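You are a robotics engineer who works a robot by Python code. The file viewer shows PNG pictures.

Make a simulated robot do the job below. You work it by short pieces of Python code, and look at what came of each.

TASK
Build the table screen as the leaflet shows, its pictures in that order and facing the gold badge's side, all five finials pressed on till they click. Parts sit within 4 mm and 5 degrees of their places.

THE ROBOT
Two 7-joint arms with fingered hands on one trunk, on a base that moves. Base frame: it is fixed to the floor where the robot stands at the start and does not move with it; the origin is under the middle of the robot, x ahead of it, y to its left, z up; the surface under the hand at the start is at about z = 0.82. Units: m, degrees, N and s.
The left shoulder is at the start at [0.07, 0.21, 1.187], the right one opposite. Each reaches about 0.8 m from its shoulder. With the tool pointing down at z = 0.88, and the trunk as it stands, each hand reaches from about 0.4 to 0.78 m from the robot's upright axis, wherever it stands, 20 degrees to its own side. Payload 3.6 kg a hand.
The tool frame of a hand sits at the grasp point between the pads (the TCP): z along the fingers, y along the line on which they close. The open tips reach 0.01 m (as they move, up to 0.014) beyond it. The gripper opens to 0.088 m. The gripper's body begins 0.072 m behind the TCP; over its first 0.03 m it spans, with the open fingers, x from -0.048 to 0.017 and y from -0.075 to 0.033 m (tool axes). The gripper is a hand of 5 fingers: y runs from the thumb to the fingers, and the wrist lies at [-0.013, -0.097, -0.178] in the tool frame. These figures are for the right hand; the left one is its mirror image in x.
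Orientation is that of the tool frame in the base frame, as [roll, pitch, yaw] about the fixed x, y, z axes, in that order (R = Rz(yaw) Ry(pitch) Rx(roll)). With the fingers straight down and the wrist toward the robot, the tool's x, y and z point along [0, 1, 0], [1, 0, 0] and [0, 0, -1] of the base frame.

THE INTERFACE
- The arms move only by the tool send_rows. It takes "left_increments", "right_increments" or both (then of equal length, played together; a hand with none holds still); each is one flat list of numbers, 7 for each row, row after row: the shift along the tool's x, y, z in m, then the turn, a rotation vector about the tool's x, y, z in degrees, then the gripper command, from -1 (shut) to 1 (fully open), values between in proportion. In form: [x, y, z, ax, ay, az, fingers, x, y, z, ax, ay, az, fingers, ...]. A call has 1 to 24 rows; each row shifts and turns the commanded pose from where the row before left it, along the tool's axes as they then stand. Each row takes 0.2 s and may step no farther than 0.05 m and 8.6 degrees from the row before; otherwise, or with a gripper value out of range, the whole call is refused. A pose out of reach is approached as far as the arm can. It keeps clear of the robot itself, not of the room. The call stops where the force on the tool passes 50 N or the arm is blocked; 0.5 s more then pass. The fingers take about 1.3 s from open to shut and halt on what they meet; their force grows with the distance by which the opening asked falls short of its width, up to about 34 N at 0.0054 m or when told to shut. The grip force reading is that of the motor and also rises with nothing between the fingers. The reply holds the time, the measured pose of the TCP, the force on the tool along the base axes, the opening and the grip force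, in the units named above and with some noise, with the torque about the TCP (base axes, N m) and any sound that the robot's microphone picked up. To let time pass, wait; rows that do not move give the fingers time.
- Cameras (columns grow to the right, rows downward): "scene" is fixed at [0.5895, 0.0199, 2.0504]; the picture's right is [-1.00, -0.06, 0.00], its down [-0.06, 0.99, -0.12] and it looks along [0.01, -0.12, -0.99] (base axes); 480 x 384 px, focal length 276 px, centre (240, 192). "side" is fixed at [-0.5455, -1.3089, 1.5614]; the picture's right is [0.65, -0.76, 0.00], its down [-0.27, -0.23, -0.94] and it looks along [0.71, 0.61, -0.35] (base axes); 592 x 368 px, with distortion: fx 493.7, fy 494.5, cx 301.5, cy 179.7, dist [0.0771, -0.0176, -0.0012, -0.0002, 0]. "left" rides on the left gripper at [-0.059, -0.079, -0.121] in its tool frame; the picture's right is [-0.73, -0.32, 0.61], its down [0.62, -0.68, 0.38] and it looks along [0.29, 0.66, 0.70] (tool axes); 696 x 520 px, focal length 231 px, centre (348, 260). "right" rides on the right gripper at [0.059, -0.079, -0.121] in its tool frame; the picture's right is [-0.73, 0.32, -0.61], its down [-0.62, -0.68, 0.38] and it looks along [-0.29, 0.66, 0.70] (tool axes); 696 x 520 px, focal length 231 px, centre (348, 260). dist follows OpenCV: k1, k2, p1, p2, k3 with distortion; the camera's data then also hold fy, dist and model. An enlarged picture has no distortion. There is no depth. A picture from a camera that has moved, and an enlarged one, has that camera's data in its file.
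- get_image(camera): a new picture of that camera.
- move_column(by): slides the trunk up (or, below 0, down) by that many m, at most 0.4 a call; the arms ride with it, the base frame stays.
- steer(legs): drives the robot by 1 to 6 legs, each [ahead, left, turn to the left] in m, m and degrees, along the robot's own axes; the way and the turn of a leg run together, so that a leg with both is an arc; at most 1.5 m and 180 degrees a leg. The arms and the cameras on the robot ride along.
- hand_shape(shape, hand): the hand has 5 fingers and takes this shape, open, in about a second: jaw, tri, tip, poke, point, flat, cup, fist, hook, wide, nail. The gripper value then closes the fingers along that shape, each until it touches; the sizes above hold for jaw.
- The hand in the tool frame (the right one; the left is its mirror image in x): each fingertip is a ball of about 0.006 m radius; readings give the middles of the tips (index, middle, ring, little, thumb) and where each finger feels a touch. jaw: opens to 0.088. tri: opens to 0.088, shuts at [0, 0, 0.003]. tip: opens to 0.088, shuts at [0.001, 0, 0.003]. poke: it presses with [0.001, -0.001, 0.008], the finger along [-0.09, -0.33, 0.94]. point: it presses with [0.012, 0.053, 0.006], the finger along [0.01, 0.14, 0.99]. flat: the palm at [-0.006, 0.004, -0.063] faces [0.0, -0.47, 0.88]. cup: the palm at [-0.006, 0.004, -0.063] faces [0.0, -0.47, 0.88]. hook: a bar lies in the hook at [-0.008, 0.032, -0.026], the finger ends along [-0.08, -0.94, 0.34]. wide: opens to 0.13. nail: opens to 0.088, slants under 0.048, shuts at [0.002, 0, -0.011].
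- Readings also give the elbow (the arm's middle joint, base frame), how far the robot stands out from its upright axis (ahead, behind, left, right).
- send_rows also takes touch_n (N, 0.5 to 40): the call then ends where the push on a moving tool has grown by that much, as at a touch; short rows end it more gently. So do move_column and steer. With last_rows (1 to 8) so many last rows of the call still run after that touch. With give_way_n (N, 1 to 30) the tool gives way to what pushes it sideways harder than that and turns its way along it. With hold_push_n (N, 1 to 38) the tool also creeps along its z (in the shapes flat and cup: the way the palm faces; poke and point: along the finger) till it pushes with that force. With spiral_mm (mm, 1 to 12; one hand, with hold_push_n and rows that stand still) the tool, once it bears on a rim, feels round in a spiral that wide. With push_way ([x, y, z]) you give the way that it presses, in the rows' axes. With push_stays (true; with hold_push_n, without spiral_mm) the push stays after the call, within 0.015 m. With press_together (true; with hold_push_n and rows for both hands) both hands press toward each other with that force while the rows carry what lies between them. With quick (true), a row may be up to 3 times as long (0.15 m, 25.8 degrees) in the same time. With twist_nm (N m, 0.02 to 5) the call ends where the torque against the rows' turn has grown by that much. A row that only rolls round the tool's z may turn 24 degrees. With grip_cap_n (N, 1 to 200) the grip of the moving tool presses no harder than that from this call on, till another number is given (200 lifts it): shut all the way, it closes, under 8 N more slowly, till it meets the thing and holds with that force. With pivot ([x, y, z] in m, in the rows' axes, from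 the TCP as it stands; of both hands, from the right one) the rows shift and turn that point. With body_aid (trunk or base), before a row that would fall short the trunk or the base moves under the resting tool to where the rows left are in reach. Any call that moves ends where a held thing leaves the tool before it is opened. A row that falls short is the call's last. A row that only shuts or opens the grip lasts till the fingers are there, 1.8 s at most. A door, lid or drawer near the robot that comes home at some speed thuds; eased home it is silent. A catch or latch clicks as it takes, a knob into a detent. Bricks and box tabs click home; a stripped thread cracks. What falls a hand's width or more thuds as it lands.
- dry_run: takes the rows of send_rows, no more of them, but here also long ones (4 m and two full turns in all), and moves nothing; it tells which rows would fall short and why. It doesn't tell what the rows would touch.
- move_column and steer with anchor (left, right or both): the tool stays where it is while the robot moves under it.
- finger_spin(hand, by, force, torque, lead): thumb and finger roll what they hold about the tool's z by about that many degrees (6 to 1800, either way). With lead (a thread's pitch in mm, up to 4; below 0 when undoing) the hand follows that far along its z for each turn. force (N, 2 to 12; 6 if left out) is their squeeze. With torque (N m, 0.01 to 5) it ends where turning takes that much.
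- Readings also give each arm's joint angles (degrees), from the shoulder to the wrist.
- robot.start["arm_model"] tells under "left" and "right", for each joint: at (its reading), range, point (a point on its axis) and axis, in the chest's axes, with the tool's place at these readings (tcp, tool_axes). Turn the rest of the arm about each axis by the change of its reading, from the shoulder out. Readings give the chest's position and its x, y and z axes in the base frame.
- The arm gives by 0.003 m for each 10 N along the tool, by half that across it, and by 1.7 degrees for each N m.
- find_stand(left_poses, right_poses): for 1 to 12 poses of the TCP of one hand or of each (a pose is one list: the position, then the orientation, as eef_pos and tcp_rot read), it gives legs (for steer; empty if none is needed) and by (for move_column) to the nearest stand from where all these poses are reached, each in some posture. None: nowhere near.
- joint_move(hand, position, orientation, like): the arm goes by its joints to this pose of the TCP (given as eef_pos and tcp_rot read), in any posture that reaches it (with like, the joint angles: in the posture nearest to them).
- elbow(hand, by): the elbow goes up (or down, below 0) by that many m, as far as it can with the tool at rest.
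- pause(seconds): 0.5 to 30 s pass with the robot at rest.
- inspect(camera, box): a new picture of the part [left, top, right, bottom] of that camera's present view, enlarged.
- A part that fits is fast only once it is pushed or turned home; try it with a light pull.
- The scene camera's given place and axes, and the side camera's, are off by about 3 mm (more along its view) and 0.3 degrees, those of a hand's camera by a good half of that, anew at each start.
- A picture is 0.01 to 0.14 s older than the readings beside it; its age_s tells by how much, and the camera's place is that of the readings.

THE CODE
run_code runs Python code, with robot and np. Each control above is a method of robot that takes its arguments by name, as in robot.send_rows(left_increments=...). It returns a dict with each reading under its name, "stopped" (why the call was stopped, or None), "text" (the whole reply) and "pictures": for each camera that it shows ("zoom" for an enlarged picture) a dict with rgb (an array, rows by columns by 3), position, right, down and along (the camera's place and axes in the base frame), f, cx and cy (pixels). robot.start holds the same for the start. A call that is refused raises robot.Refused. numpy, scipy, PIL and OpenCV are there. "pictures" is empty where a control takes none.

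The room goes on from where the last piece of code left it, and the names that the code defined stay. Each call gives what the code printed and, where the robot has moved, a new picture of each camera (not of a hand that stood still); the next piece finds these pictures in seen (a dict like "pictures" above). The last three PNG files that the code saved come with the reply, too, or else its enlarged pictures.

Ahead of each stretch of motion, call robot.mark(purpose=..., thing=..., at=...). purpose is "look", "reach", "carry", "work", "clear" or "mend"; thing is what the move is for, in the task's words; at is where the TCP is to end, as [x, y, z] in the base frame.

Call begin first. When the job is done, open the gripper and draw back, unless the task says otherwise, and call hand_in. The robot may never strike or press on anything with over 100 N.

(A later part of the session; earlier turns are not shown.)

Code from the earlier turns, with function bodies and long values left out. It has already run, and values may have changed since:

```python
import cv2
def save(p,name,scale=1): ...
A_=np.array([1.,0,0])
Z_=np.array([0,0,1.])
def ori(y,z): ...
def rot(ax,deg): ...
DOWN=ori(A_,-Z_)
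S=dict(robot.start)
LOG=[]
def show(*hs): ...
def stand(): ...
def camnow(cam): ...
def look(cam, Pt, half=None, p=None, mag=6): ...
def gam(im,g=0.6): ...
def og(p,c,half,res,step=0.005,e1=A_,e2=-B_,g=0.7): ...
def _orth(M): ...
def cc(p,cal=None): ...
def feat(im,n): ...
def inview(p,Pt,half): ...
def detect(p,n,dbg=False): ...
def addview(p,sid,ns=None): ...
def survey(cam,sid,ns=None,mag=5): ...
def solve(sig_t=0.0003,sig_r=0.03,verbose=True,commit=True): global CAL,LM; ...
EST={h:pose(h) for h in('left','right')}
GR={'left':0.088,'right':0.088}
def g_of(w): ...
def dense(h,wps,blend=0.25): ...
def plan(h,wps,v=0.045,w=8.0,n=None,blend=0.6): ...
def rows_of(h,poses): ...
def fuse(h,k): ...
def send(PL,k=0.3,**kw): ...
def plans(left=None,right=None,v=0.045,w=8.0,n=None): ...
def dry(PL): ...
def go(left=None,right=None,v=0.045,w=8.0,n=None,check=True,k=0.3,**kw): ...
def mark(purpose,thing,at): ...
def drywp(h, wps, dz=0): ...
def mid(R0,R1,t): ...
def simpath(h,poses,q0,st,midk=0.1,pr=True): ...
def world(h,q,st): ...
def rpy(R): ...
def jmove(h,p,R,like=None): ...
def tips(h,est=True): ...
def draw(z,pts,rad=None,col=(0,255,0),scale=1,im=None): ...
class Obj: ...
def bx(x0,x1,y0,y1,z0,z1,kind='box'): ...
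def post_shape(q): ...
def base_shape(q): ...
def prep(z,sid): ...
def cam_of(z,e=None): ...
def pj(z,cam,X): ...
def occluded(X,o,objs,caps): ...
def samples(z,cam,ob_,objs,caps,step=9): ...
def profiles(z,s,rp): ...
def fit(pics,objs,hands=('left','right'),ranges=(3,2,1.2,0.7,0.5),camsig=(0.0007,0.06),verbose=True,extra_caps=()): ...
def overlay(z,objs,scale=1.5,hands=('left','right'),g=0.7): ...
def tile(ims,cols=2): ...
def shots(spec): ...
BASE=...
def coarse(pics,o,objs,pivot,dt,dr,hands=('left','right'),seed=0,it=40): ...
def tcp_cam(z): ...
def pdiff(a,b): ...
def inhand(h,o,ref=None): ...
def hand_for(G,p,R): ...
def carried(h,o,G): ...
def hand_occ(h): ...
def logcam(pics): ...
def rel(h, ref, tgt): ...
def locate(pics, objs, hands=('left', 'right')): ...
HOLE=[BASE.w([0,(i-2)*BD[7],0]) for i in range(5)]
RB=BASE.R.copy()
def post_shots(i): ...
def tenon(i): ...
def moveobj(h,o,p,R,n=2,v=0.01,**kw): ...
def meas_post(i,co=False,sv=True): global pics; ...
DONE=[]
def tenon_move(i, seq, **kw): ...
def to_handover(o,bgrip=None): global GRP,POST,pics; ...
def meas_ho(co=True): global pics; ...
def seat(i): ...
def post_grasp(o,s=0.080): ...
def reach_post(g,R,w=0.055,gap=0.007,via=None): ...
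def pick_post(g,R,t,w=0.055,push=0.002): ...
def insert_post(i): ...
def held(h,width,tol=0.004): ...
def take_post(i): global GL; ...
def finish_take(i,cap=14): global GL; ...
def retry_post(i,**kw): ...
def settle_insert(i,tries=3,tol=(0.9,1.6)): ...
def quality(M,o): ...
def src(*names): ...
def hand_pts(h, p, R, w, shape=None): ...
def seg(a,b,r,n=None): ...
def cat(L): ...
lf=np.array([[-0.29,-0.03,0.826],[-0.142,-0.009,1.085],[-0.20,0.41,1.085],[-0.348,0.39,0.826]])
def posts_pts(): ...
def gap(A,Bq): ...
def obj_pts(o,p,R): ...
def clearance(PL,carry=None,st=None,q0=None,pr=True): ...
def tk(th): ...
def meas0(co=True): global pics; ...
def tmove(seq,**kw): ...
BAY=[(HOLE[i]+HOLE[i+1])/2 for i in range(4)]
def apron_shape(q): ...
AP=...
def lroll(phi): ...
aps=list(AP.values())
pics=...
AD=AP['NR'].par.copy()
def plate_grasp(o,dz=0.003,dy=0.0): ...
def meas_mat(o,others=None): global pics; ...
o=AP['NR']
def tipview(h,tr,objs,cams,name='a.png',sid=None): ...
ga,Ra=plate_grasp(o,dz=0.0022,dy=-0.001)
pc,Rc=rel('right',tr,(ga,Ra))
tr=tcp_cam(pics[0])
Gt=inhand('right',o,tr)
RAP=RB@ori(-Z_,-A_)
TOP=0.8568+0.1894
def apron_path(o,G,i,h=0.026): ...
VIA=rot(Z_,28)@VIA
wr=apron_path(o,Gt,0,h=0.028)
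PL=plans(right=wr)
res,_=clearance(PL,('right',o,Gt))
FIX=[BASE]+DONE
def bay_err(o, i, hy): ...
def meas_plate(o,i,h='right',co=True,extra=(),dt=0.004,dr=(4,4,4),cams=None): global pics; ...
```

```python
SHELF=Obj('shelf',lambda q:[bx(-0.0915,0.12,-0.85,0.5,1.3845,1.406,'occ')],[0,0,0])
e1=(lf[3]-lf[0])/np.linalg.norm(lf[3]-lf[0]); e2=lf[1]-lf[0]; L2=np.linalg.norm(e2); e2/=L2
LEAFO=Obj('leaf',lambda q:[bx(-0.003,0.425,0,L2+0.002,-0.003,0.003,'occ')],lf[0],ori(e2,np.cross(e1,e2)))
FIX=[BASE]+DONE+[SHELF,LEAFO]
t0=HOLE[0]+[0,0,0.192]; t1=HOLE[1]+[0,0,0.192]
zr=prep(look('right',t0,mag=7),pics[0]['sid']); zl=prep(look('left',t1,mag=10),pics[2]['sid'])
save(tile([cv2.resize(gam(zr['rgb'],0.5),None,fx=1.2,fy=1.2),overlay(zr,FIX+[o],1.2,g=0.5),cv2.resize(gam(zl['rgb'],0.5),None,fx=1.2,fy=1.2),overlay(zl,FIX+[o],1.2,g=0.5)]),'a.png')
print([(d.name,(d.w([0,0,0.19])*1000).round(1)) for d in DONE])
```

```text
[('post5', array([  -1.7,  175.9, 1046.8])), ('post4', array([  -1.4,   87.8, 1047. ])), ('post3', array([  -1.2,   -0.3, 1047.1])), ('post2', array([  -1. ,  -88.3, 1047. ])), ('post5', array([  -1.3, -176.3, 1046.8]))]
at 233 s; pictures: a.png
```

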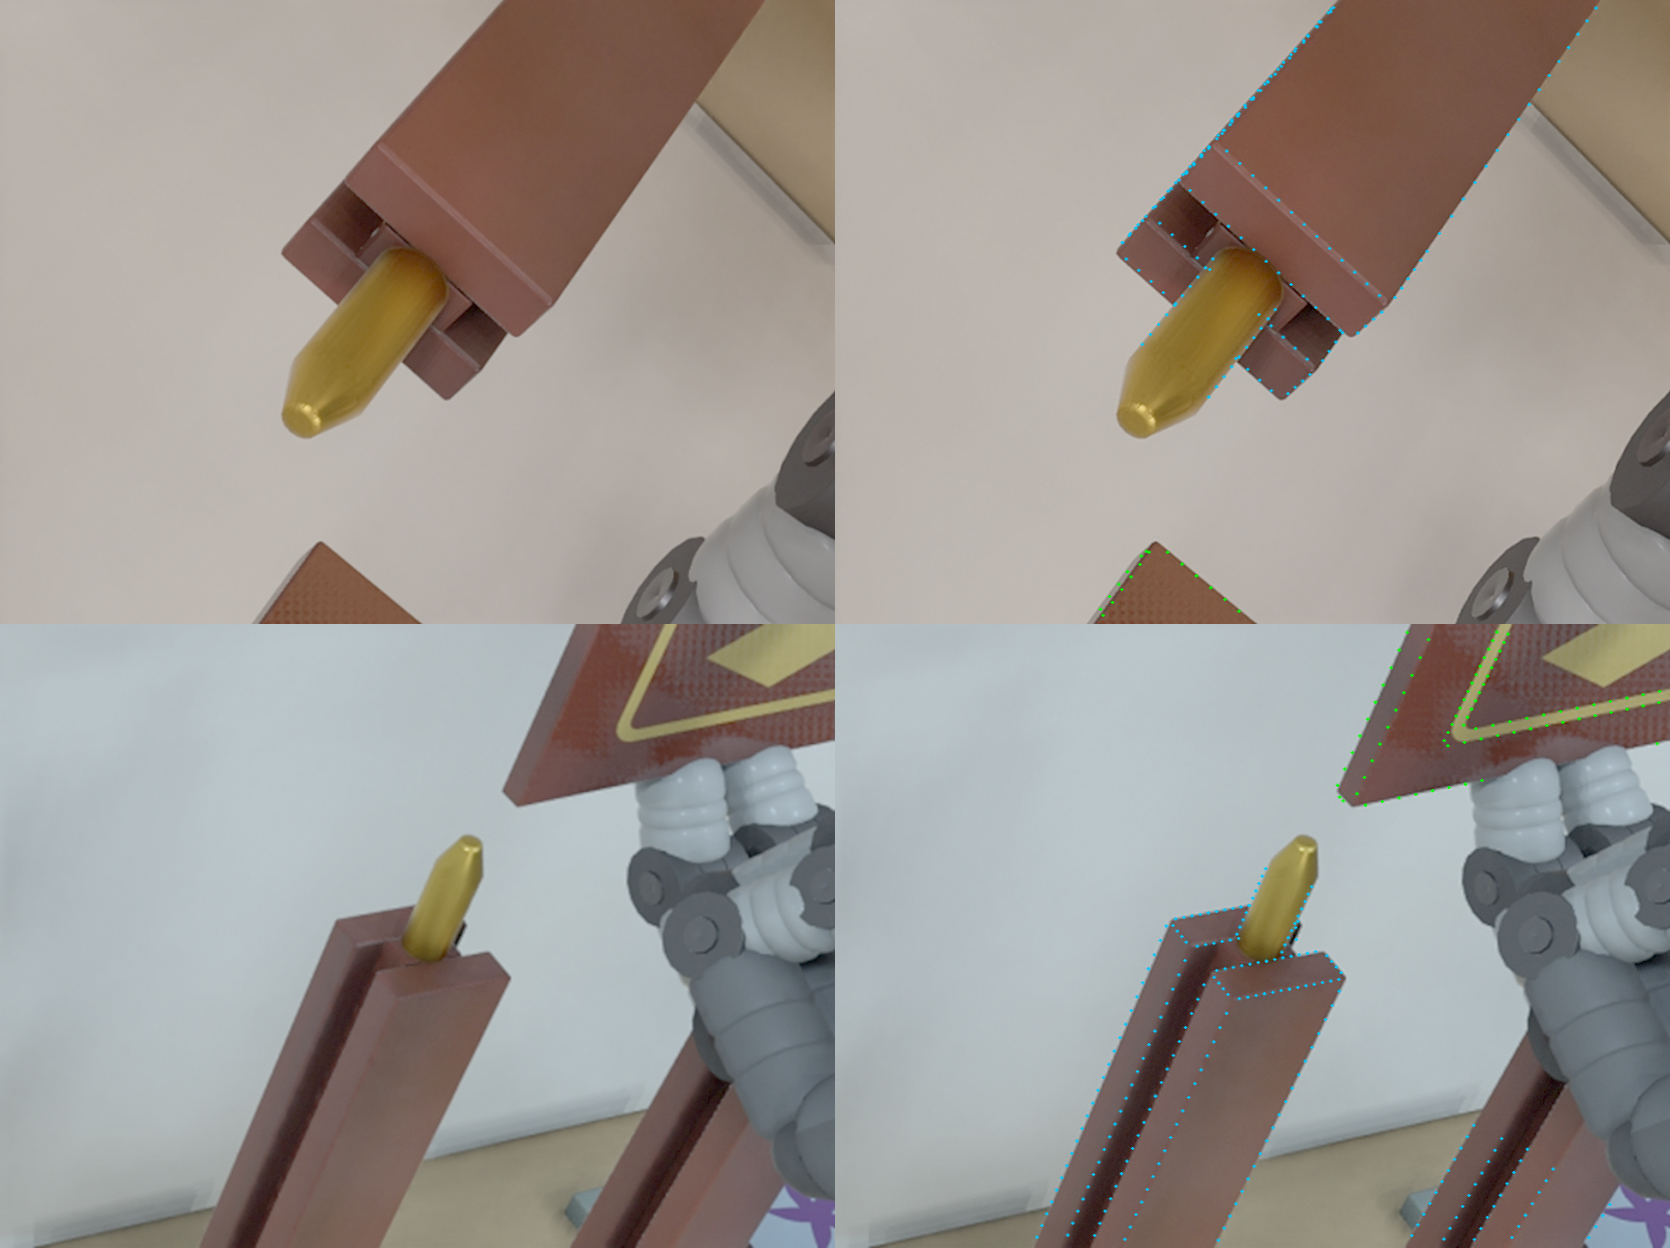

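```python
POSTS={int(np.argmin([np.linalg.norm(d.p-h) for h in HOLE])):d for d in DONE}
def mouth(i): return (POSTS[i].w([0,0,0.1894])+POSTS[i+1].w([0,0,0.1894]))/2
def plate_seq(h,o,i,seq,R,k=0,**kw):
    # seq: heights (mm) of the bottom edge over the groove mouths, or (a,b,h)
    G=inhand(h,o); PL=[]
    for s in seq:
        s=np.array([0,0,s] if np.isscalar(s) else s)*1e-3
        ph,Rh=hand_for(G,mouth(i)+s+[0,0,o.par[1]],R); PL.append((ph,Rh,GR[h]))
    r=send({h:PL},k=k,**kw); carried(h,o,G); return r
mark('work','apron',EST['right'][0]-[0,0,0.07])
plate_seq('right',o,0,[23,14,6,2.5,2.5],RAP); meas_plate(o,0,dt=0.002,dr=(2,2,2))
```

```text
>> right_touch [[0.0068, 0.0186, 0.003], [-0.0064, 0.0197, 0.0029], None, None, [0.001, -0.0257, 0.0034]]
  >> right joints allow a turn about the tool's z of [110.0, -50.0]
(array([ 0.0009,  0.0005, -0.0008,  1.1699, -0.2774,  0.3271]), np.float64(-2551.2))
NR p [  -0.28 -132.02 1070.67] rot [-68.38 -69.94  69.06] sd [0.07 0.06 0.1 ] [0.13 0.15 0.11] 
  n 2373 rms 0.348 {'left_70': [1.1, -0.5, 0.7], 'right_70': [1.5, 2.0, -0.7], 'scene': [-0.2, -0.0, -0.5], 'side': [-0.2, -0.2, -0.2]}
bay [[1.27 0.65 1.45]
 [0.4  0.63 2.34]] 0.06 [[0.0068, 0.0186, 0.003], [-0.0064, 0.0197, 0.0029], None, None, [0.001, -0.0257, 0.0034]]
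at 234 s; pictures: scene, right, side, b.png
```

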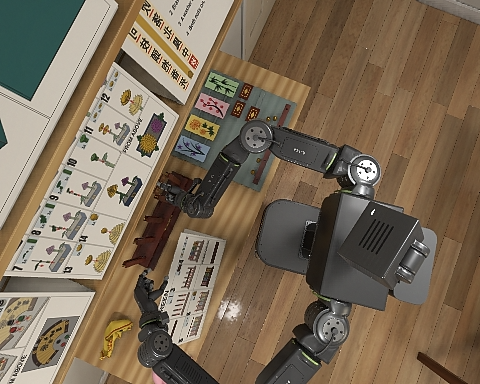

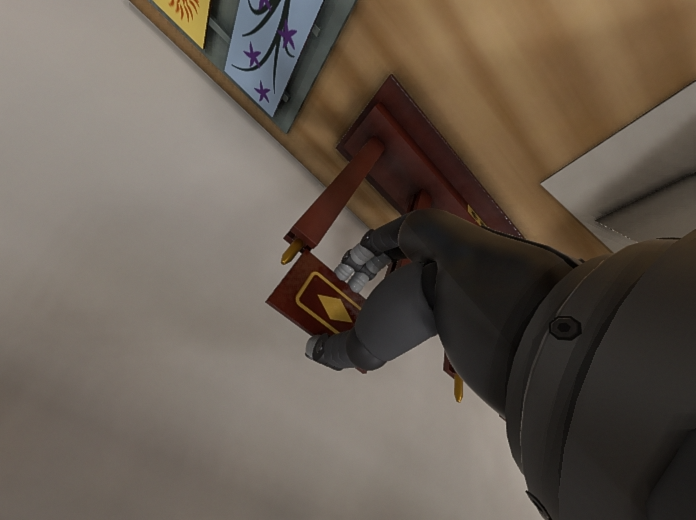

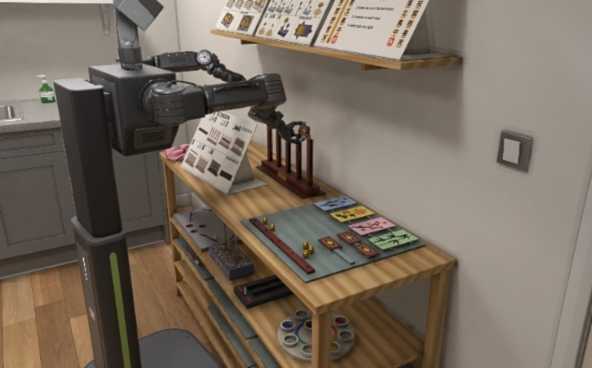

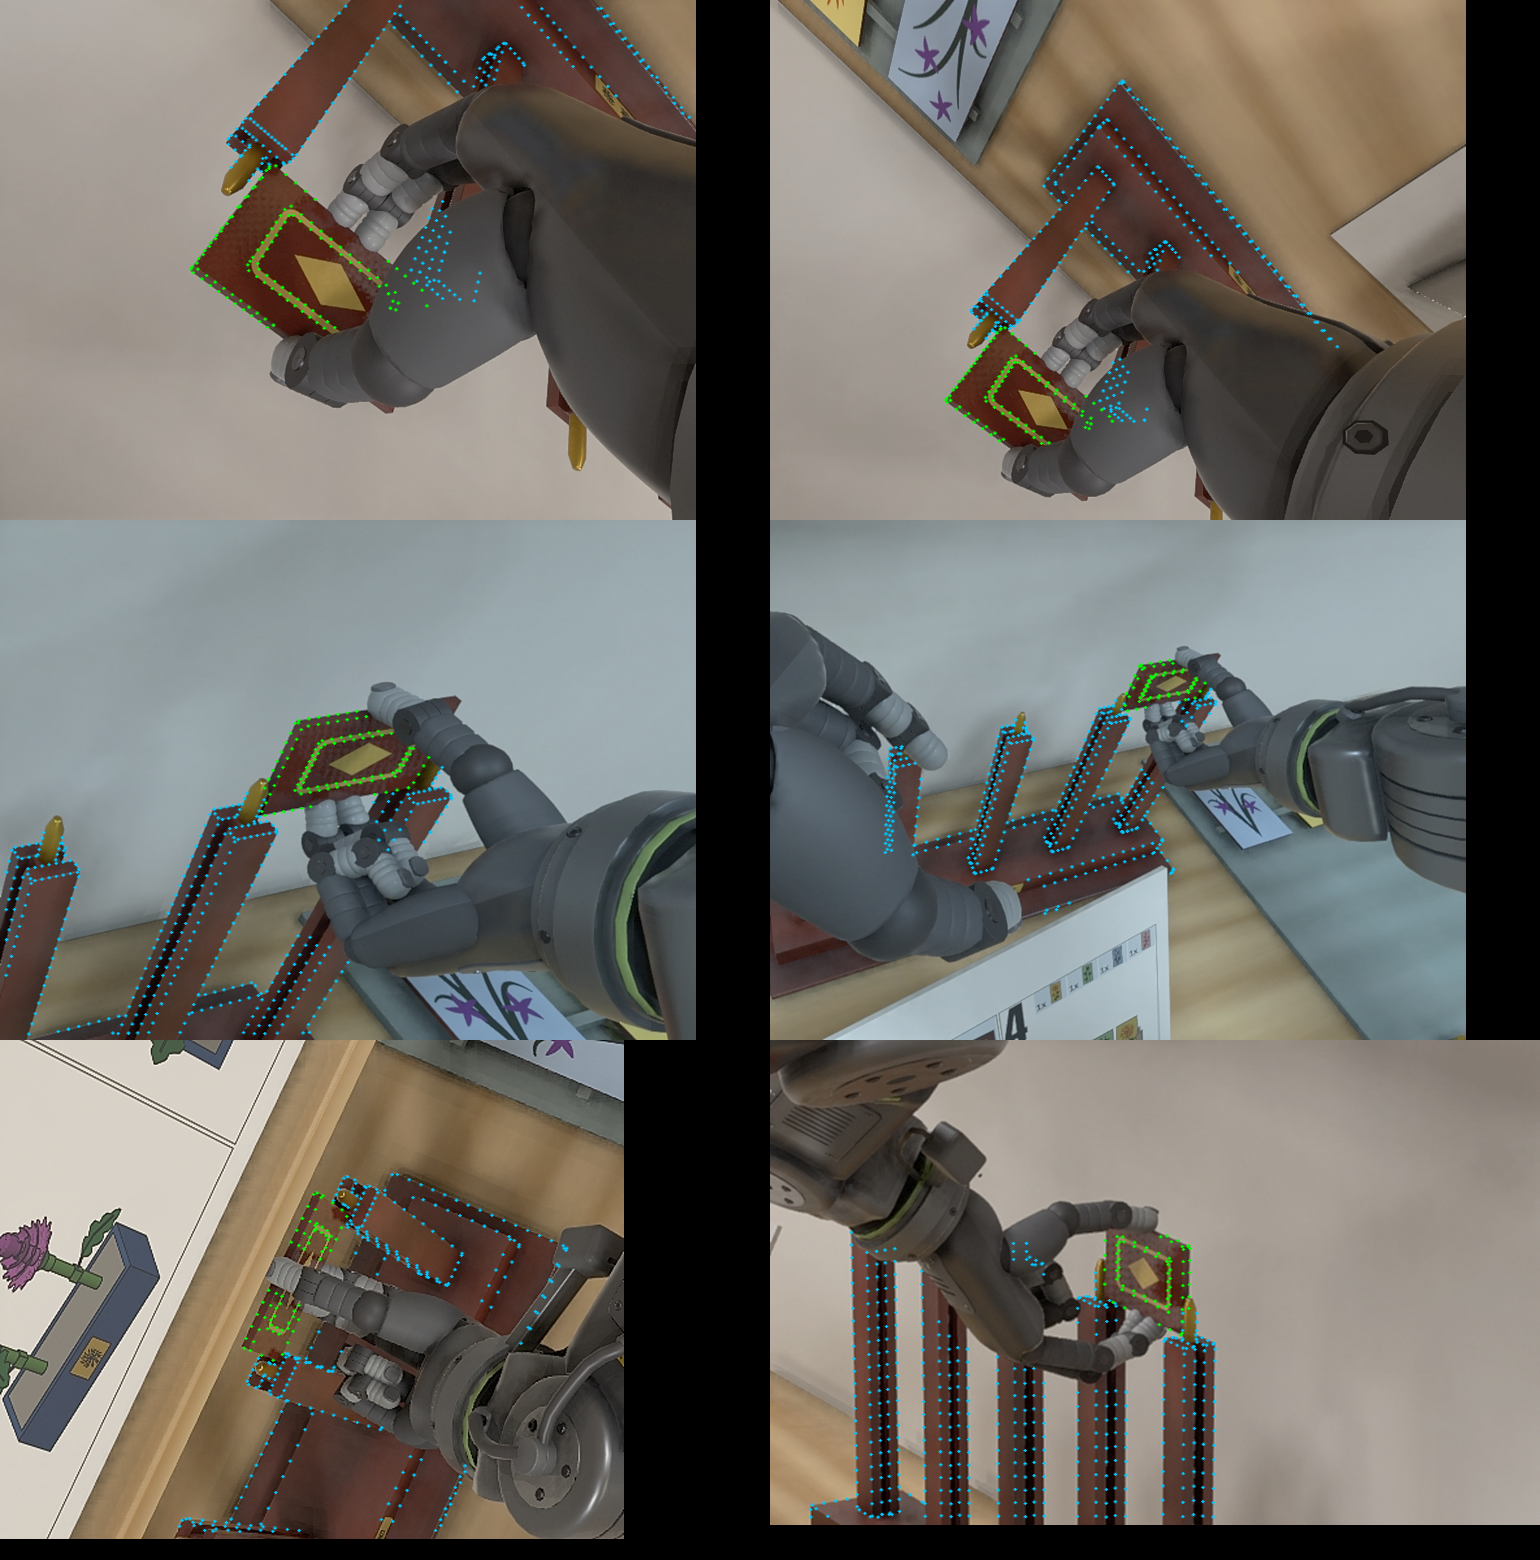

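```python
r=plate_seq('right',o,0,[1.6,1.0,-0.5,-2.5,-5,-9],RAP,touch_n=3); show('right'); meas_plate(o,0,dt=0.003,dr=(2,2,2))
```

```text
>> right_touch [[0.0065, 0.019, 0.003], [-0.0069, 0.0191, 0.0025], None, None, [0.0011, -0.0258, 0.003]]
  >> right joints allow a turn about the tool's z of [220.0, -50.0]
right p [-0.0054 -0.1353  1.0561] y [-0.005 -0.043 -0.999] z [ 1.    -0.03  -0.003] w 0.0379 gf 10.2 F [-0.2 -0.8 -0.1] q [  93   10 -117   82   39  -69  -76] el [-0.27 -0.37  1.28]
(array([-0.0003, -0.    ,  0.0008,  0.105 , -0.4294, -1.3552]), np.float64(-2465.0))
NR p [  -1.46 -132.52 1060.67] rot [-69.68 -68.53  68.24] sd [0.08 0.06 0.1 ] [0.14 0.15 0.12] 
  n 2233 rms 0.342 {'left_71': [1.0, -0.6, 0.5], 'right_71': [1.0, 1.7, 1.0], 'scene': [-0.0, -0.0, -0.4], 'side': [-0.1, -0.7, 0.0]}
bay [[-0.96 -0.08 -8.14]
 [ 0.37 -0.11 -8.06]] -0.04 [[0.0065, 0.019, 0.003], [-0.0069, 0.0191, 0.0025], None, None, [0.0011, -0.0258, 0.003]]
at 236 s; pictures: scene, right, side, b.png
```

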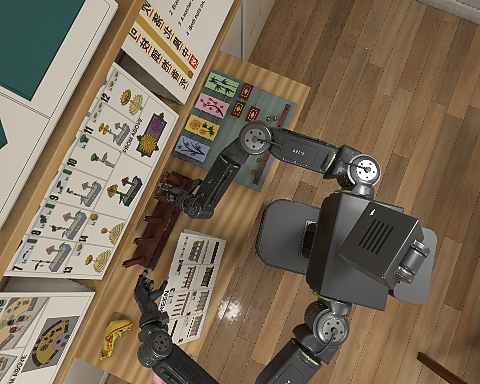

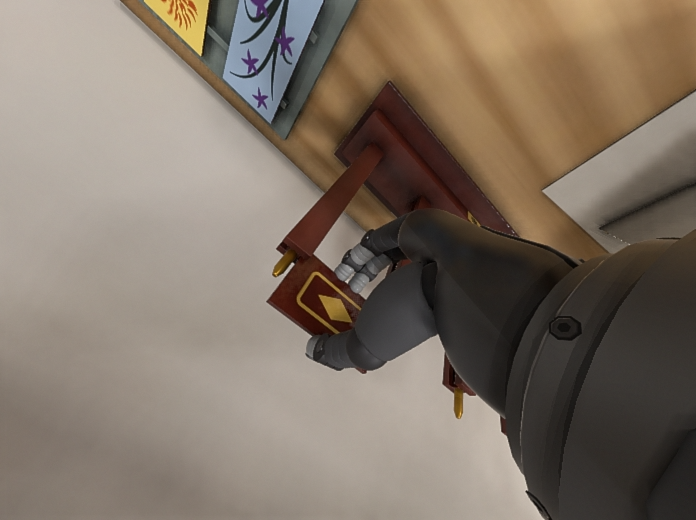

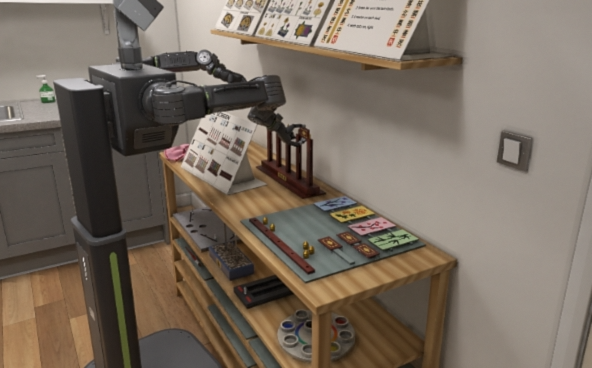

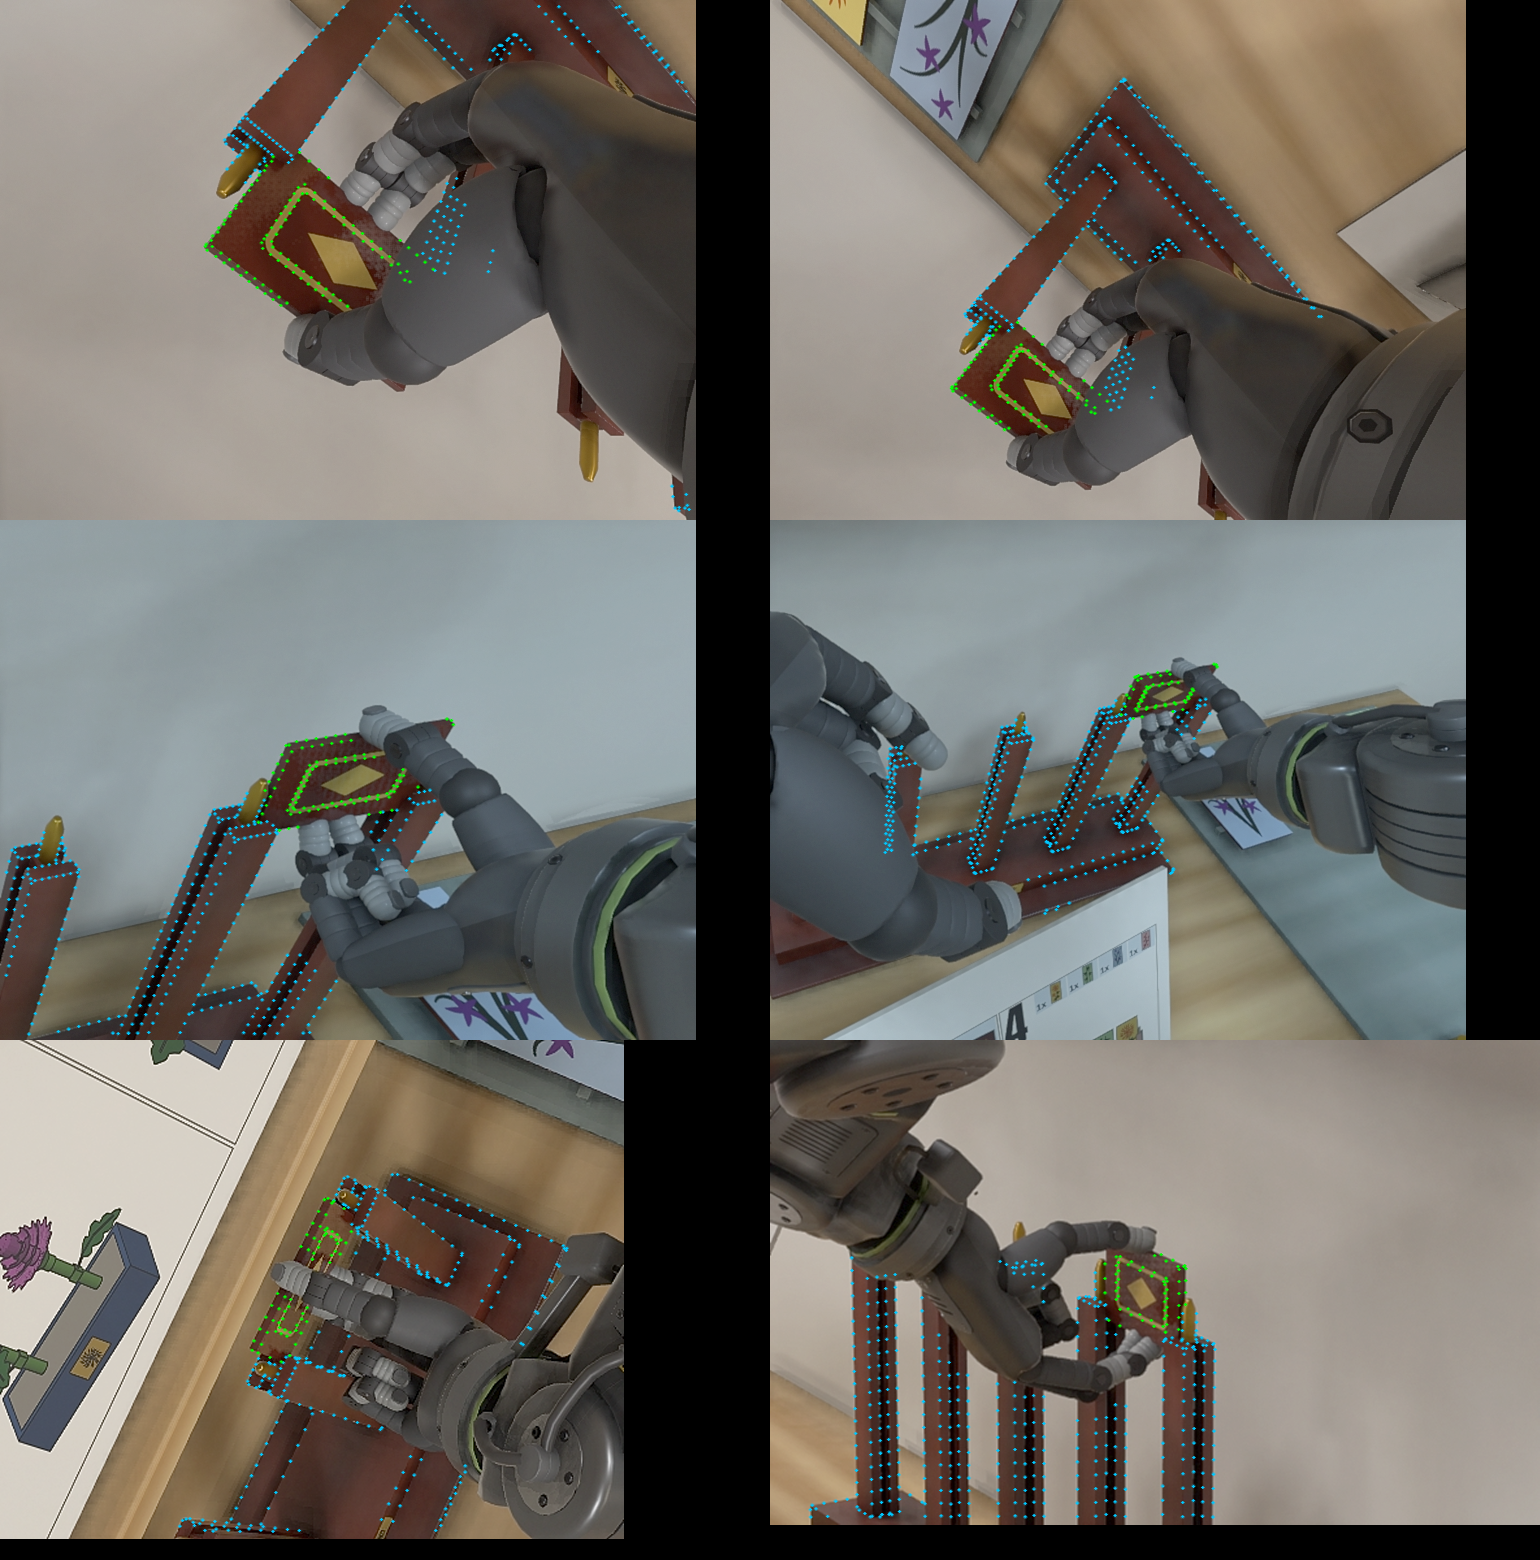

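```python
def ride_down(o,i,hend):
    r=plate_seq('right',o,i,[(0.3,0,-14),(0.3,0,-19),(0.3,0,-24)],RAP,touch_n=3)
    if r['stopped']: return False
    G=inhand('right',o); ph,Rh=hand_for(G,mouth(i)+[0.0008,0,o.par[1]+hend],RAP); p0,R0=EST['right']
    PL={'right':[(p0,R0,0.052)]+[(p,R,0.052) for p,R,w in plan('right',[(ph,Rh)],v=0.018)]}
    res,_=clearance(PL)
    assert res['Rleaf'][0]>0.008
    send(PL,k=0); carried('right',o,G); show('right'); return True
ride_down(o,0,-0.143)
c=o.p.copy(); zs=shots([('right',c,1.8),('side',c,6),('left',c,4)]); save(tile([overlay(z,FIX+[o],1.1) for z in zs]),'b.png')
```

```text
>> right_touch [[0.0079, 0.02, 0.0024], [-0.0064, 0.0187, 0.0033], None, None, [0.0007, -0.0252, 0.0028]]
  >> right joints allow a turn about the tool's z of [100.0, -50.0]
n 9 {'Ljm': (26, 8), 'Rjm': (12, 1), 'Rleaf': (40, 8), 'Rpost': (15, 3), 'Rtable': (43, 8)} {'right': [60, 8, -91, 62, 8, -63, -91]}
  >> right joints allow a turn about the tool's z of [80.0, -50.0]
right p [-0.0035 -0.1342  0.9216] y [-0.006 -0.044 -0.999] z [ 1.    -0.011 -0.005] w 0.052 gf 0.0 F [-0.4  0.2  0.5] q [  74    6 -116   64   24  -61  -74] el [-0.29 -0.34  1.17]
at 241 s; pictures: scene, right, side, b.png
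```

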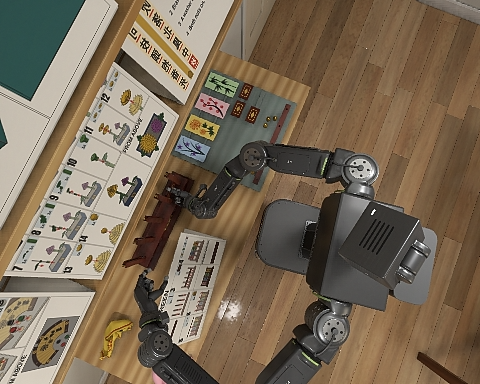

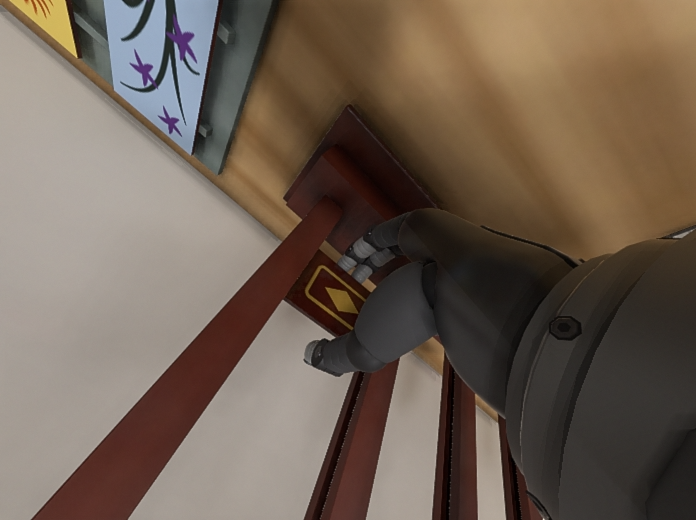

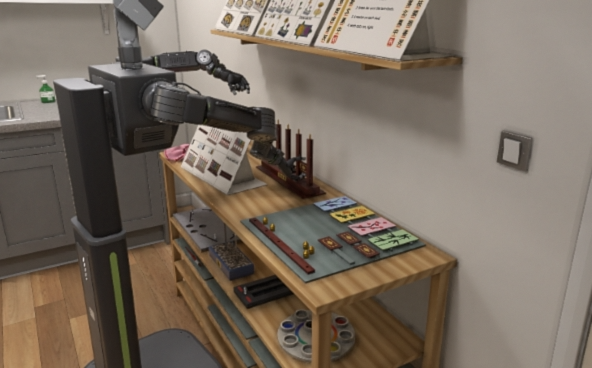

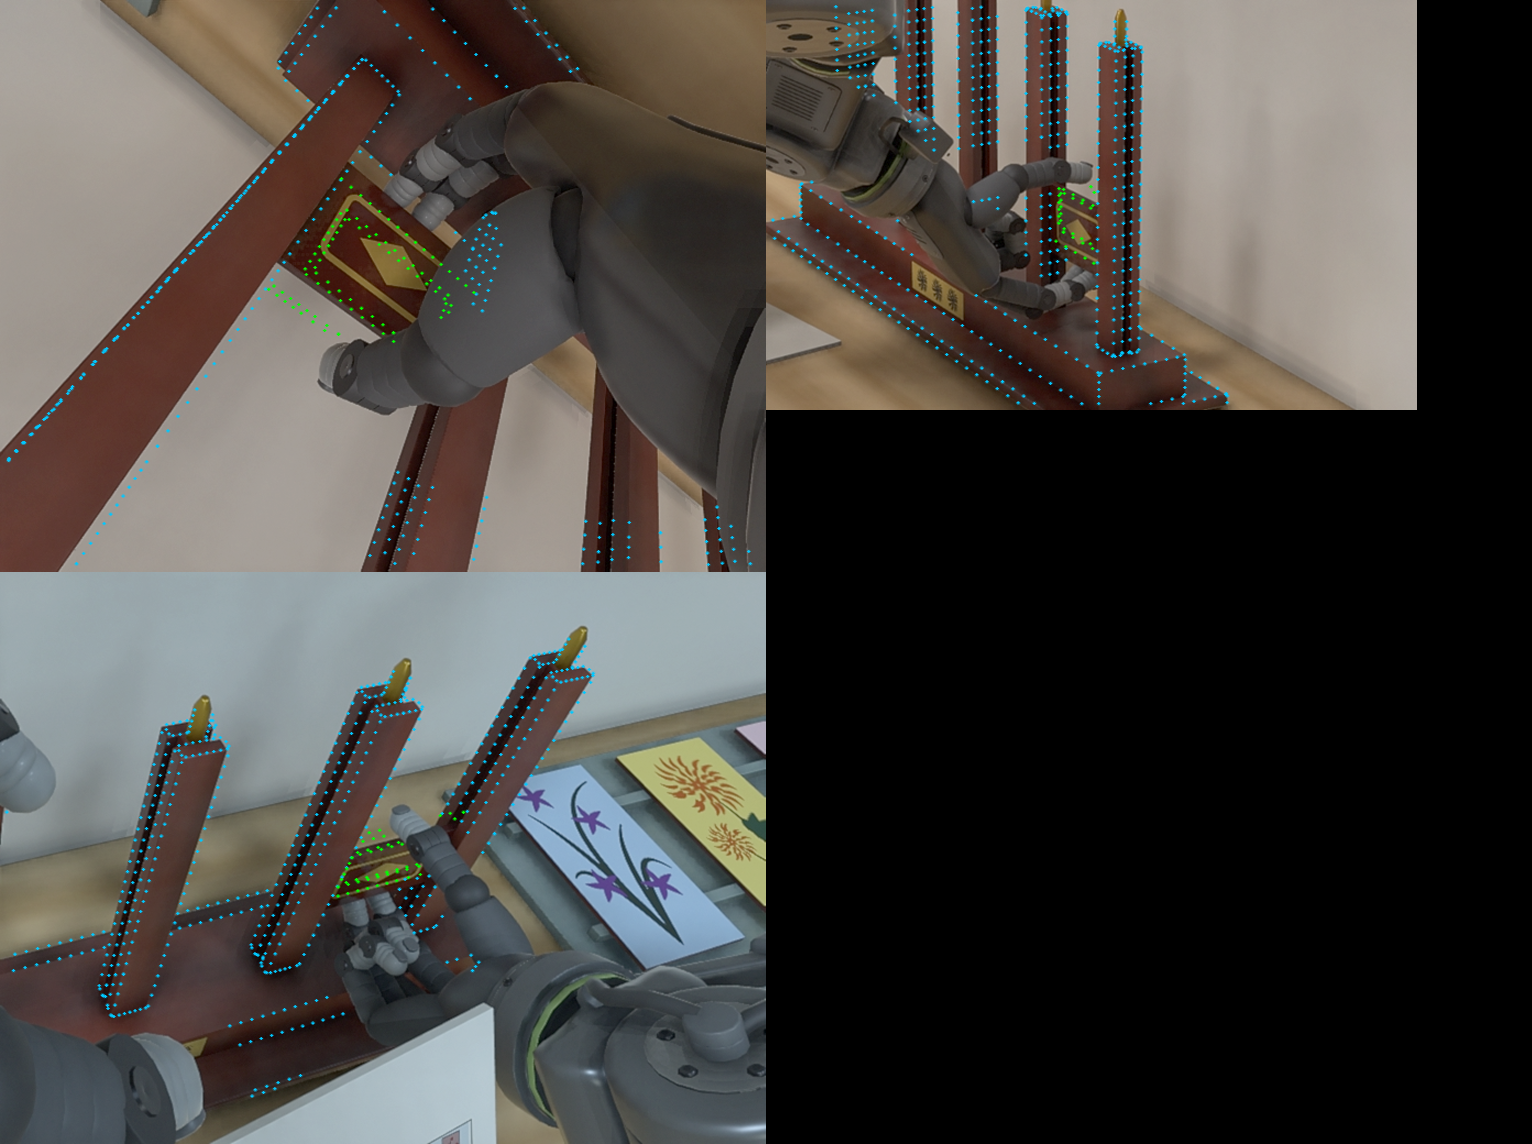

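```python
def seat_apron(o,i):
    o.p=BAY[i]+[0,0,AD[1]]; o.R=RAP.copy(); o.st=None; FIX.append(o)
def next_apron(n,zc=None):
    p0,R0=EST['right']; ga,Ra=plate_grasp(n,dz=0.0022,dy=-0.001); ga=ga+OFFM; z1=max(p0[2]+0.03,0.98) if zc is None else zc
    return [(p0+[-0.028,0,0.002],R0,0.056),([-0.065,p0[1]-0.03,z1],mid(VIA,R0,0.85),0.088),([-0.12,(p0[1]+ga[1])/2-0.02,max(1.0,z1-0.05)],VIA,0.088),(ga+[0.0,0.04,0.09],mid(Ra,VIA,0.2),0.07),(ga+[0,0,0.04],Ra,0.058),(ga+[0,0,0.014],Ra,0.058)]
OFFM=np.array([-0.001,0.001,0.001])
wr=next_apron(AP['FR']); PL=plans(right=wr); res,_=clearance(PL)
p0,R0=EST['right']; mark('clear','apron',wr[0][0])
go(right=wr[:1],v=0.015,k=0,check=False)
seat_apron(o,0); o.st=0.003; o.sr=2
pics=shots([('right',o.p,2.5),('right',o.p+[0,0,0.05],1.5),('side',o.p,6),('left',o.p,4)]); locate(pics,FIX); fit(pics,FIX,ranges=(2,1.2,0.7,0.5)); o.st=None; print((o.p-BAY[0])*1000)
save(tile([overlay(z,FIX,1.1) for z in pics]),'a.png')
mark('reach','apron',wr[-1][0]); go(right=wr[1:]); show('right')
aps.remove(o); o=AP['FR']; tr=meas_mat(o)
```

```text
n 26 {'Ljm': (25, 25), 'Rjm': (5, 2), 'Rleaf': (44, 0), 'Rpost': (19, 0), 'Rtable': (14, 25)} {'right': [30, 68, -52, 59, 91, -27, -12]}
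  >> right joints allow a turn about the tool's z of [160.0, -50.0]
NR p [  -0.93 -132.86  879.12] rot [-69.89 -69.51  69.07] sd [0.11 0.07 0.15] [0.21 0.26 0.2 ] 
  n 1967 rms 0.307 {'left_73': [1.3, -0.7, 0.2], 'right_73': [1.3, 2.8, 0.6], 'side': [-0.2, -0.1, -0.0]}
[ 0.4855 -0.5261 22.3169]
  >> right joints allow a turn about the tool's z of [0.0, 0.0]
  >> right joints allow a turn about the tool's z of [0.0, 0.0]
right p [-0.1057 -0.6881  0.8538] y [1.    0.004 0.003] z [ 0.004 -0.003 -1.   ] w 0.0574 gf 0.0 F [ 0.1  0.3 -0.2] q [ 54  73 -92  62 108 -16 -13] el [-0.44 -0.66  1.2 ]
FR p [-102.79 -688.25  837.27] rot [ -0.37   0.26 -89.87] sd [0.21 0.12 0.35] [0.29 0.3  0.17] 
  n 670 rms 0.25 {'right_74': [0.0, -0.1, 0.8]}
in tool [-0.2  0.8 15.4] [0.6 0.1 0. ] off (array([ 1.51, -0.51, -1.63]), array([-0.1 , -0.14, -0.  ])) 
 [[7.1, 35.1, 4.1], [-6.6, 35.2, 2.4], [1.0, -35.4, 1.6]]
at 249 s; pictures: scene, right, side, a.png, b.png
```

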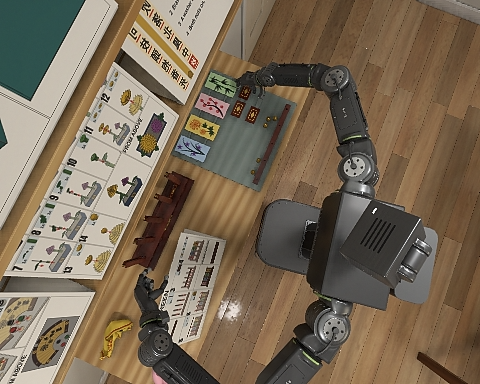

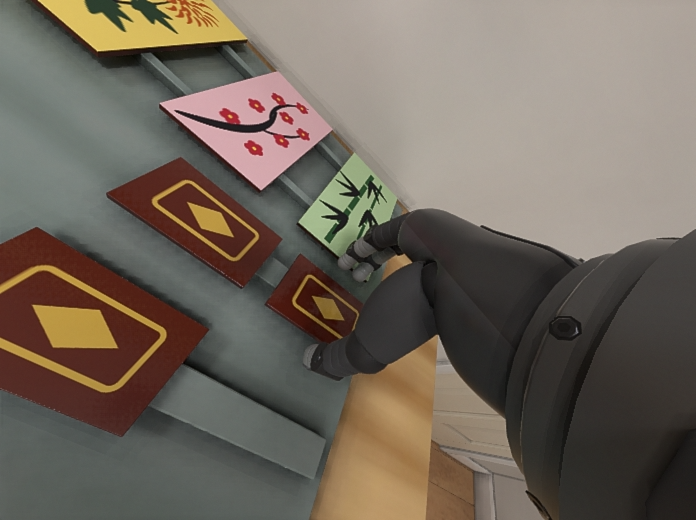

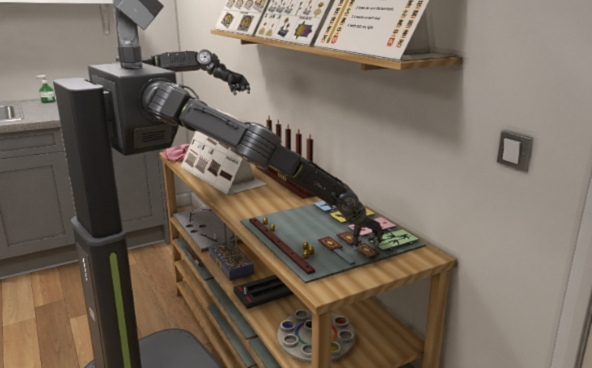

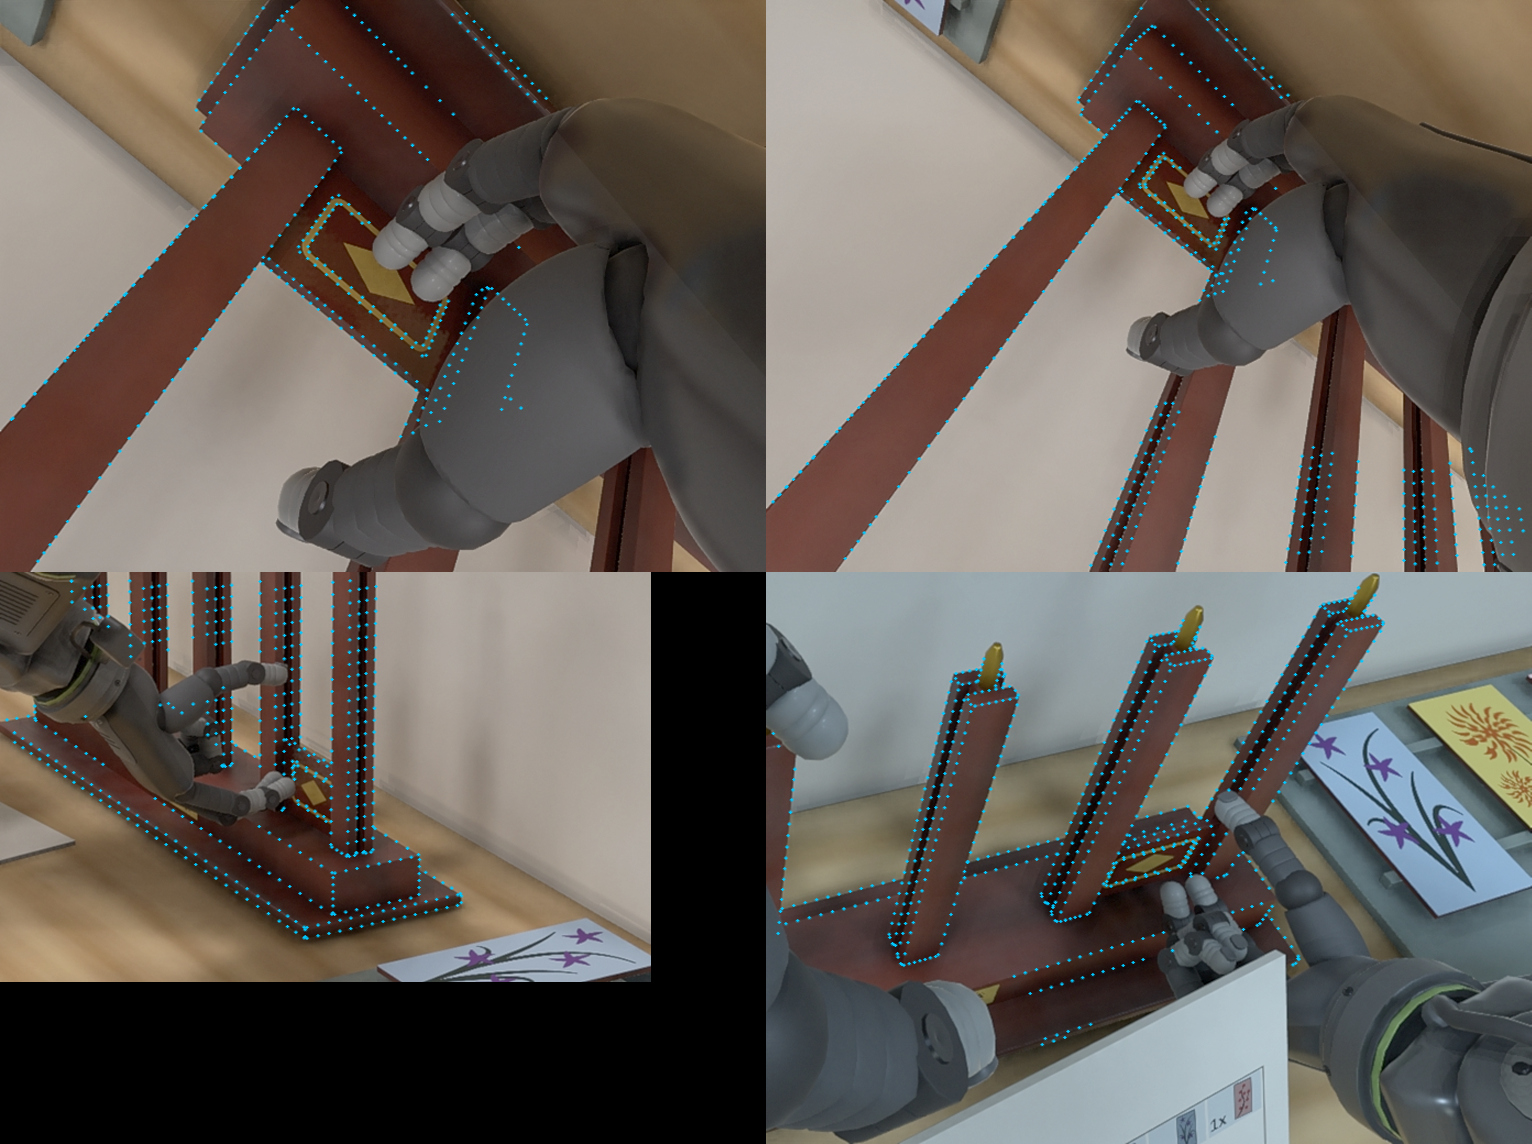

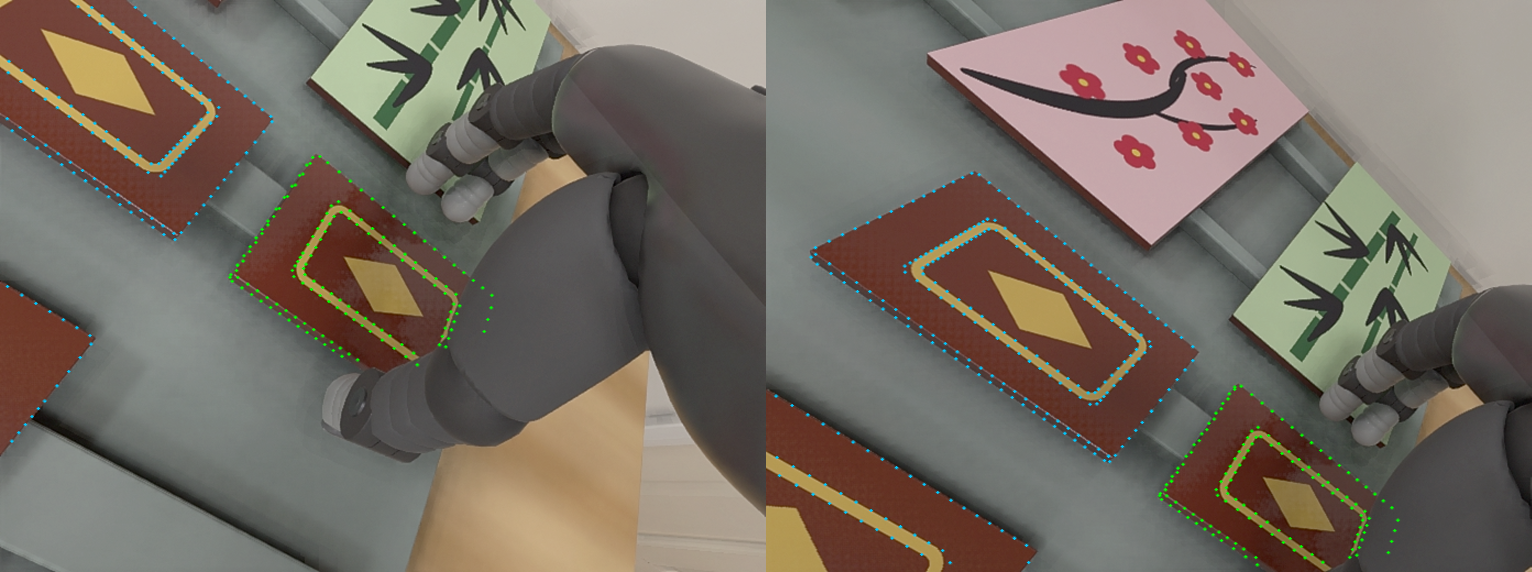

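```python
def grab_apron(o,tr):
    ga,Ra=plate_grasp(o,dz=0.0026,dy=0.0); pc,Rc=rel('right',tr,(ga,Ra)); mark('reach','apron',pc)
    send({'right':[(pc+[0,0,0.007],Rc,0.054),(pc+[0,0,0.0015],Rc,0.054),(pc,Rc,0.054),(pc,Rc,0.0),(pc,Rc,0.0)]},k=0,grip_cap_n=10)
    t=LOG[-1].get('right_touch'); ok=bool(t and t[0] and t[1] and t[4] and abs((t[0][1]+t[1][1])/2-t[4][1]-0.045)<0.003)
    global pics
    pics=shots([('right',o.p,2.2),('right',o.p+[0.03,0.08,0],2.0)]); ob=list(aps)
    if len(ob)>1: locate(pics,ob)
    coarse(pics,o,ob,o.p,0.004,[2,2,3]); fit(pics,ob,ranges=(1.2,0.7,0.5)); tr=tcp_cam(pics[0]); Gt=inhand('right',o,tr)
    print('ok',ok,(Gt[0]*1000).round(1),Gt[1].round(3).tolist()); save(tile([overlay(z,ob,1.1) for z in pics]),'a.png'); return ok,Gt
ok,Gt=grab_apron(o,tr); assert ok
wr=apron_path(o,Gt,1,h=0.028); PL=plans(right=wr); res,_=clearance(PL,('right',o,Gt)); print(dry(PL))
```

```text
>> left_mean force [0.18, 0.02, 0.0]
  >> right_mean force [0.73, -0.3, 4.66]
  >> right_touch [[0.0083, 0.0203, 0.0037], [-0.0066, 0.0193, 0.0041], None, None, [-0.002, -0.0225, 0.0078]]
  >> right joints allow a turn about the tool's z of [0.0, 0.0]
FR p [-106.71 -687.53  841.72] rot [  2.37  -4.98 -90.91] sd [0.42 0.16 0.67] [0.49 0.61 0.31] 
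  n 636 rms 0.276 {'right_75': [0.3, -0.2, 0.5]}
ok True [ 0.6 -5.1  1.1] [[-0.999, -0.015, 0.035], [-0.018, 0.997, -0.081], [-0.033, -0.082, -0.996]]
n 26 {'Ljm': (25, 25), 'Rjm': (6, 19), 'Rleaf': (17, 23), 'Rpost': (15, 25), 'Rtable': (22, 0), 'o-post': (7, 25), 'o-table': (28, 0)} {'right': [88, -5, -108, 62, 36, -70, -83]}
every row is in reach
at 252 s; pictures: scene, right, side, a.png
```

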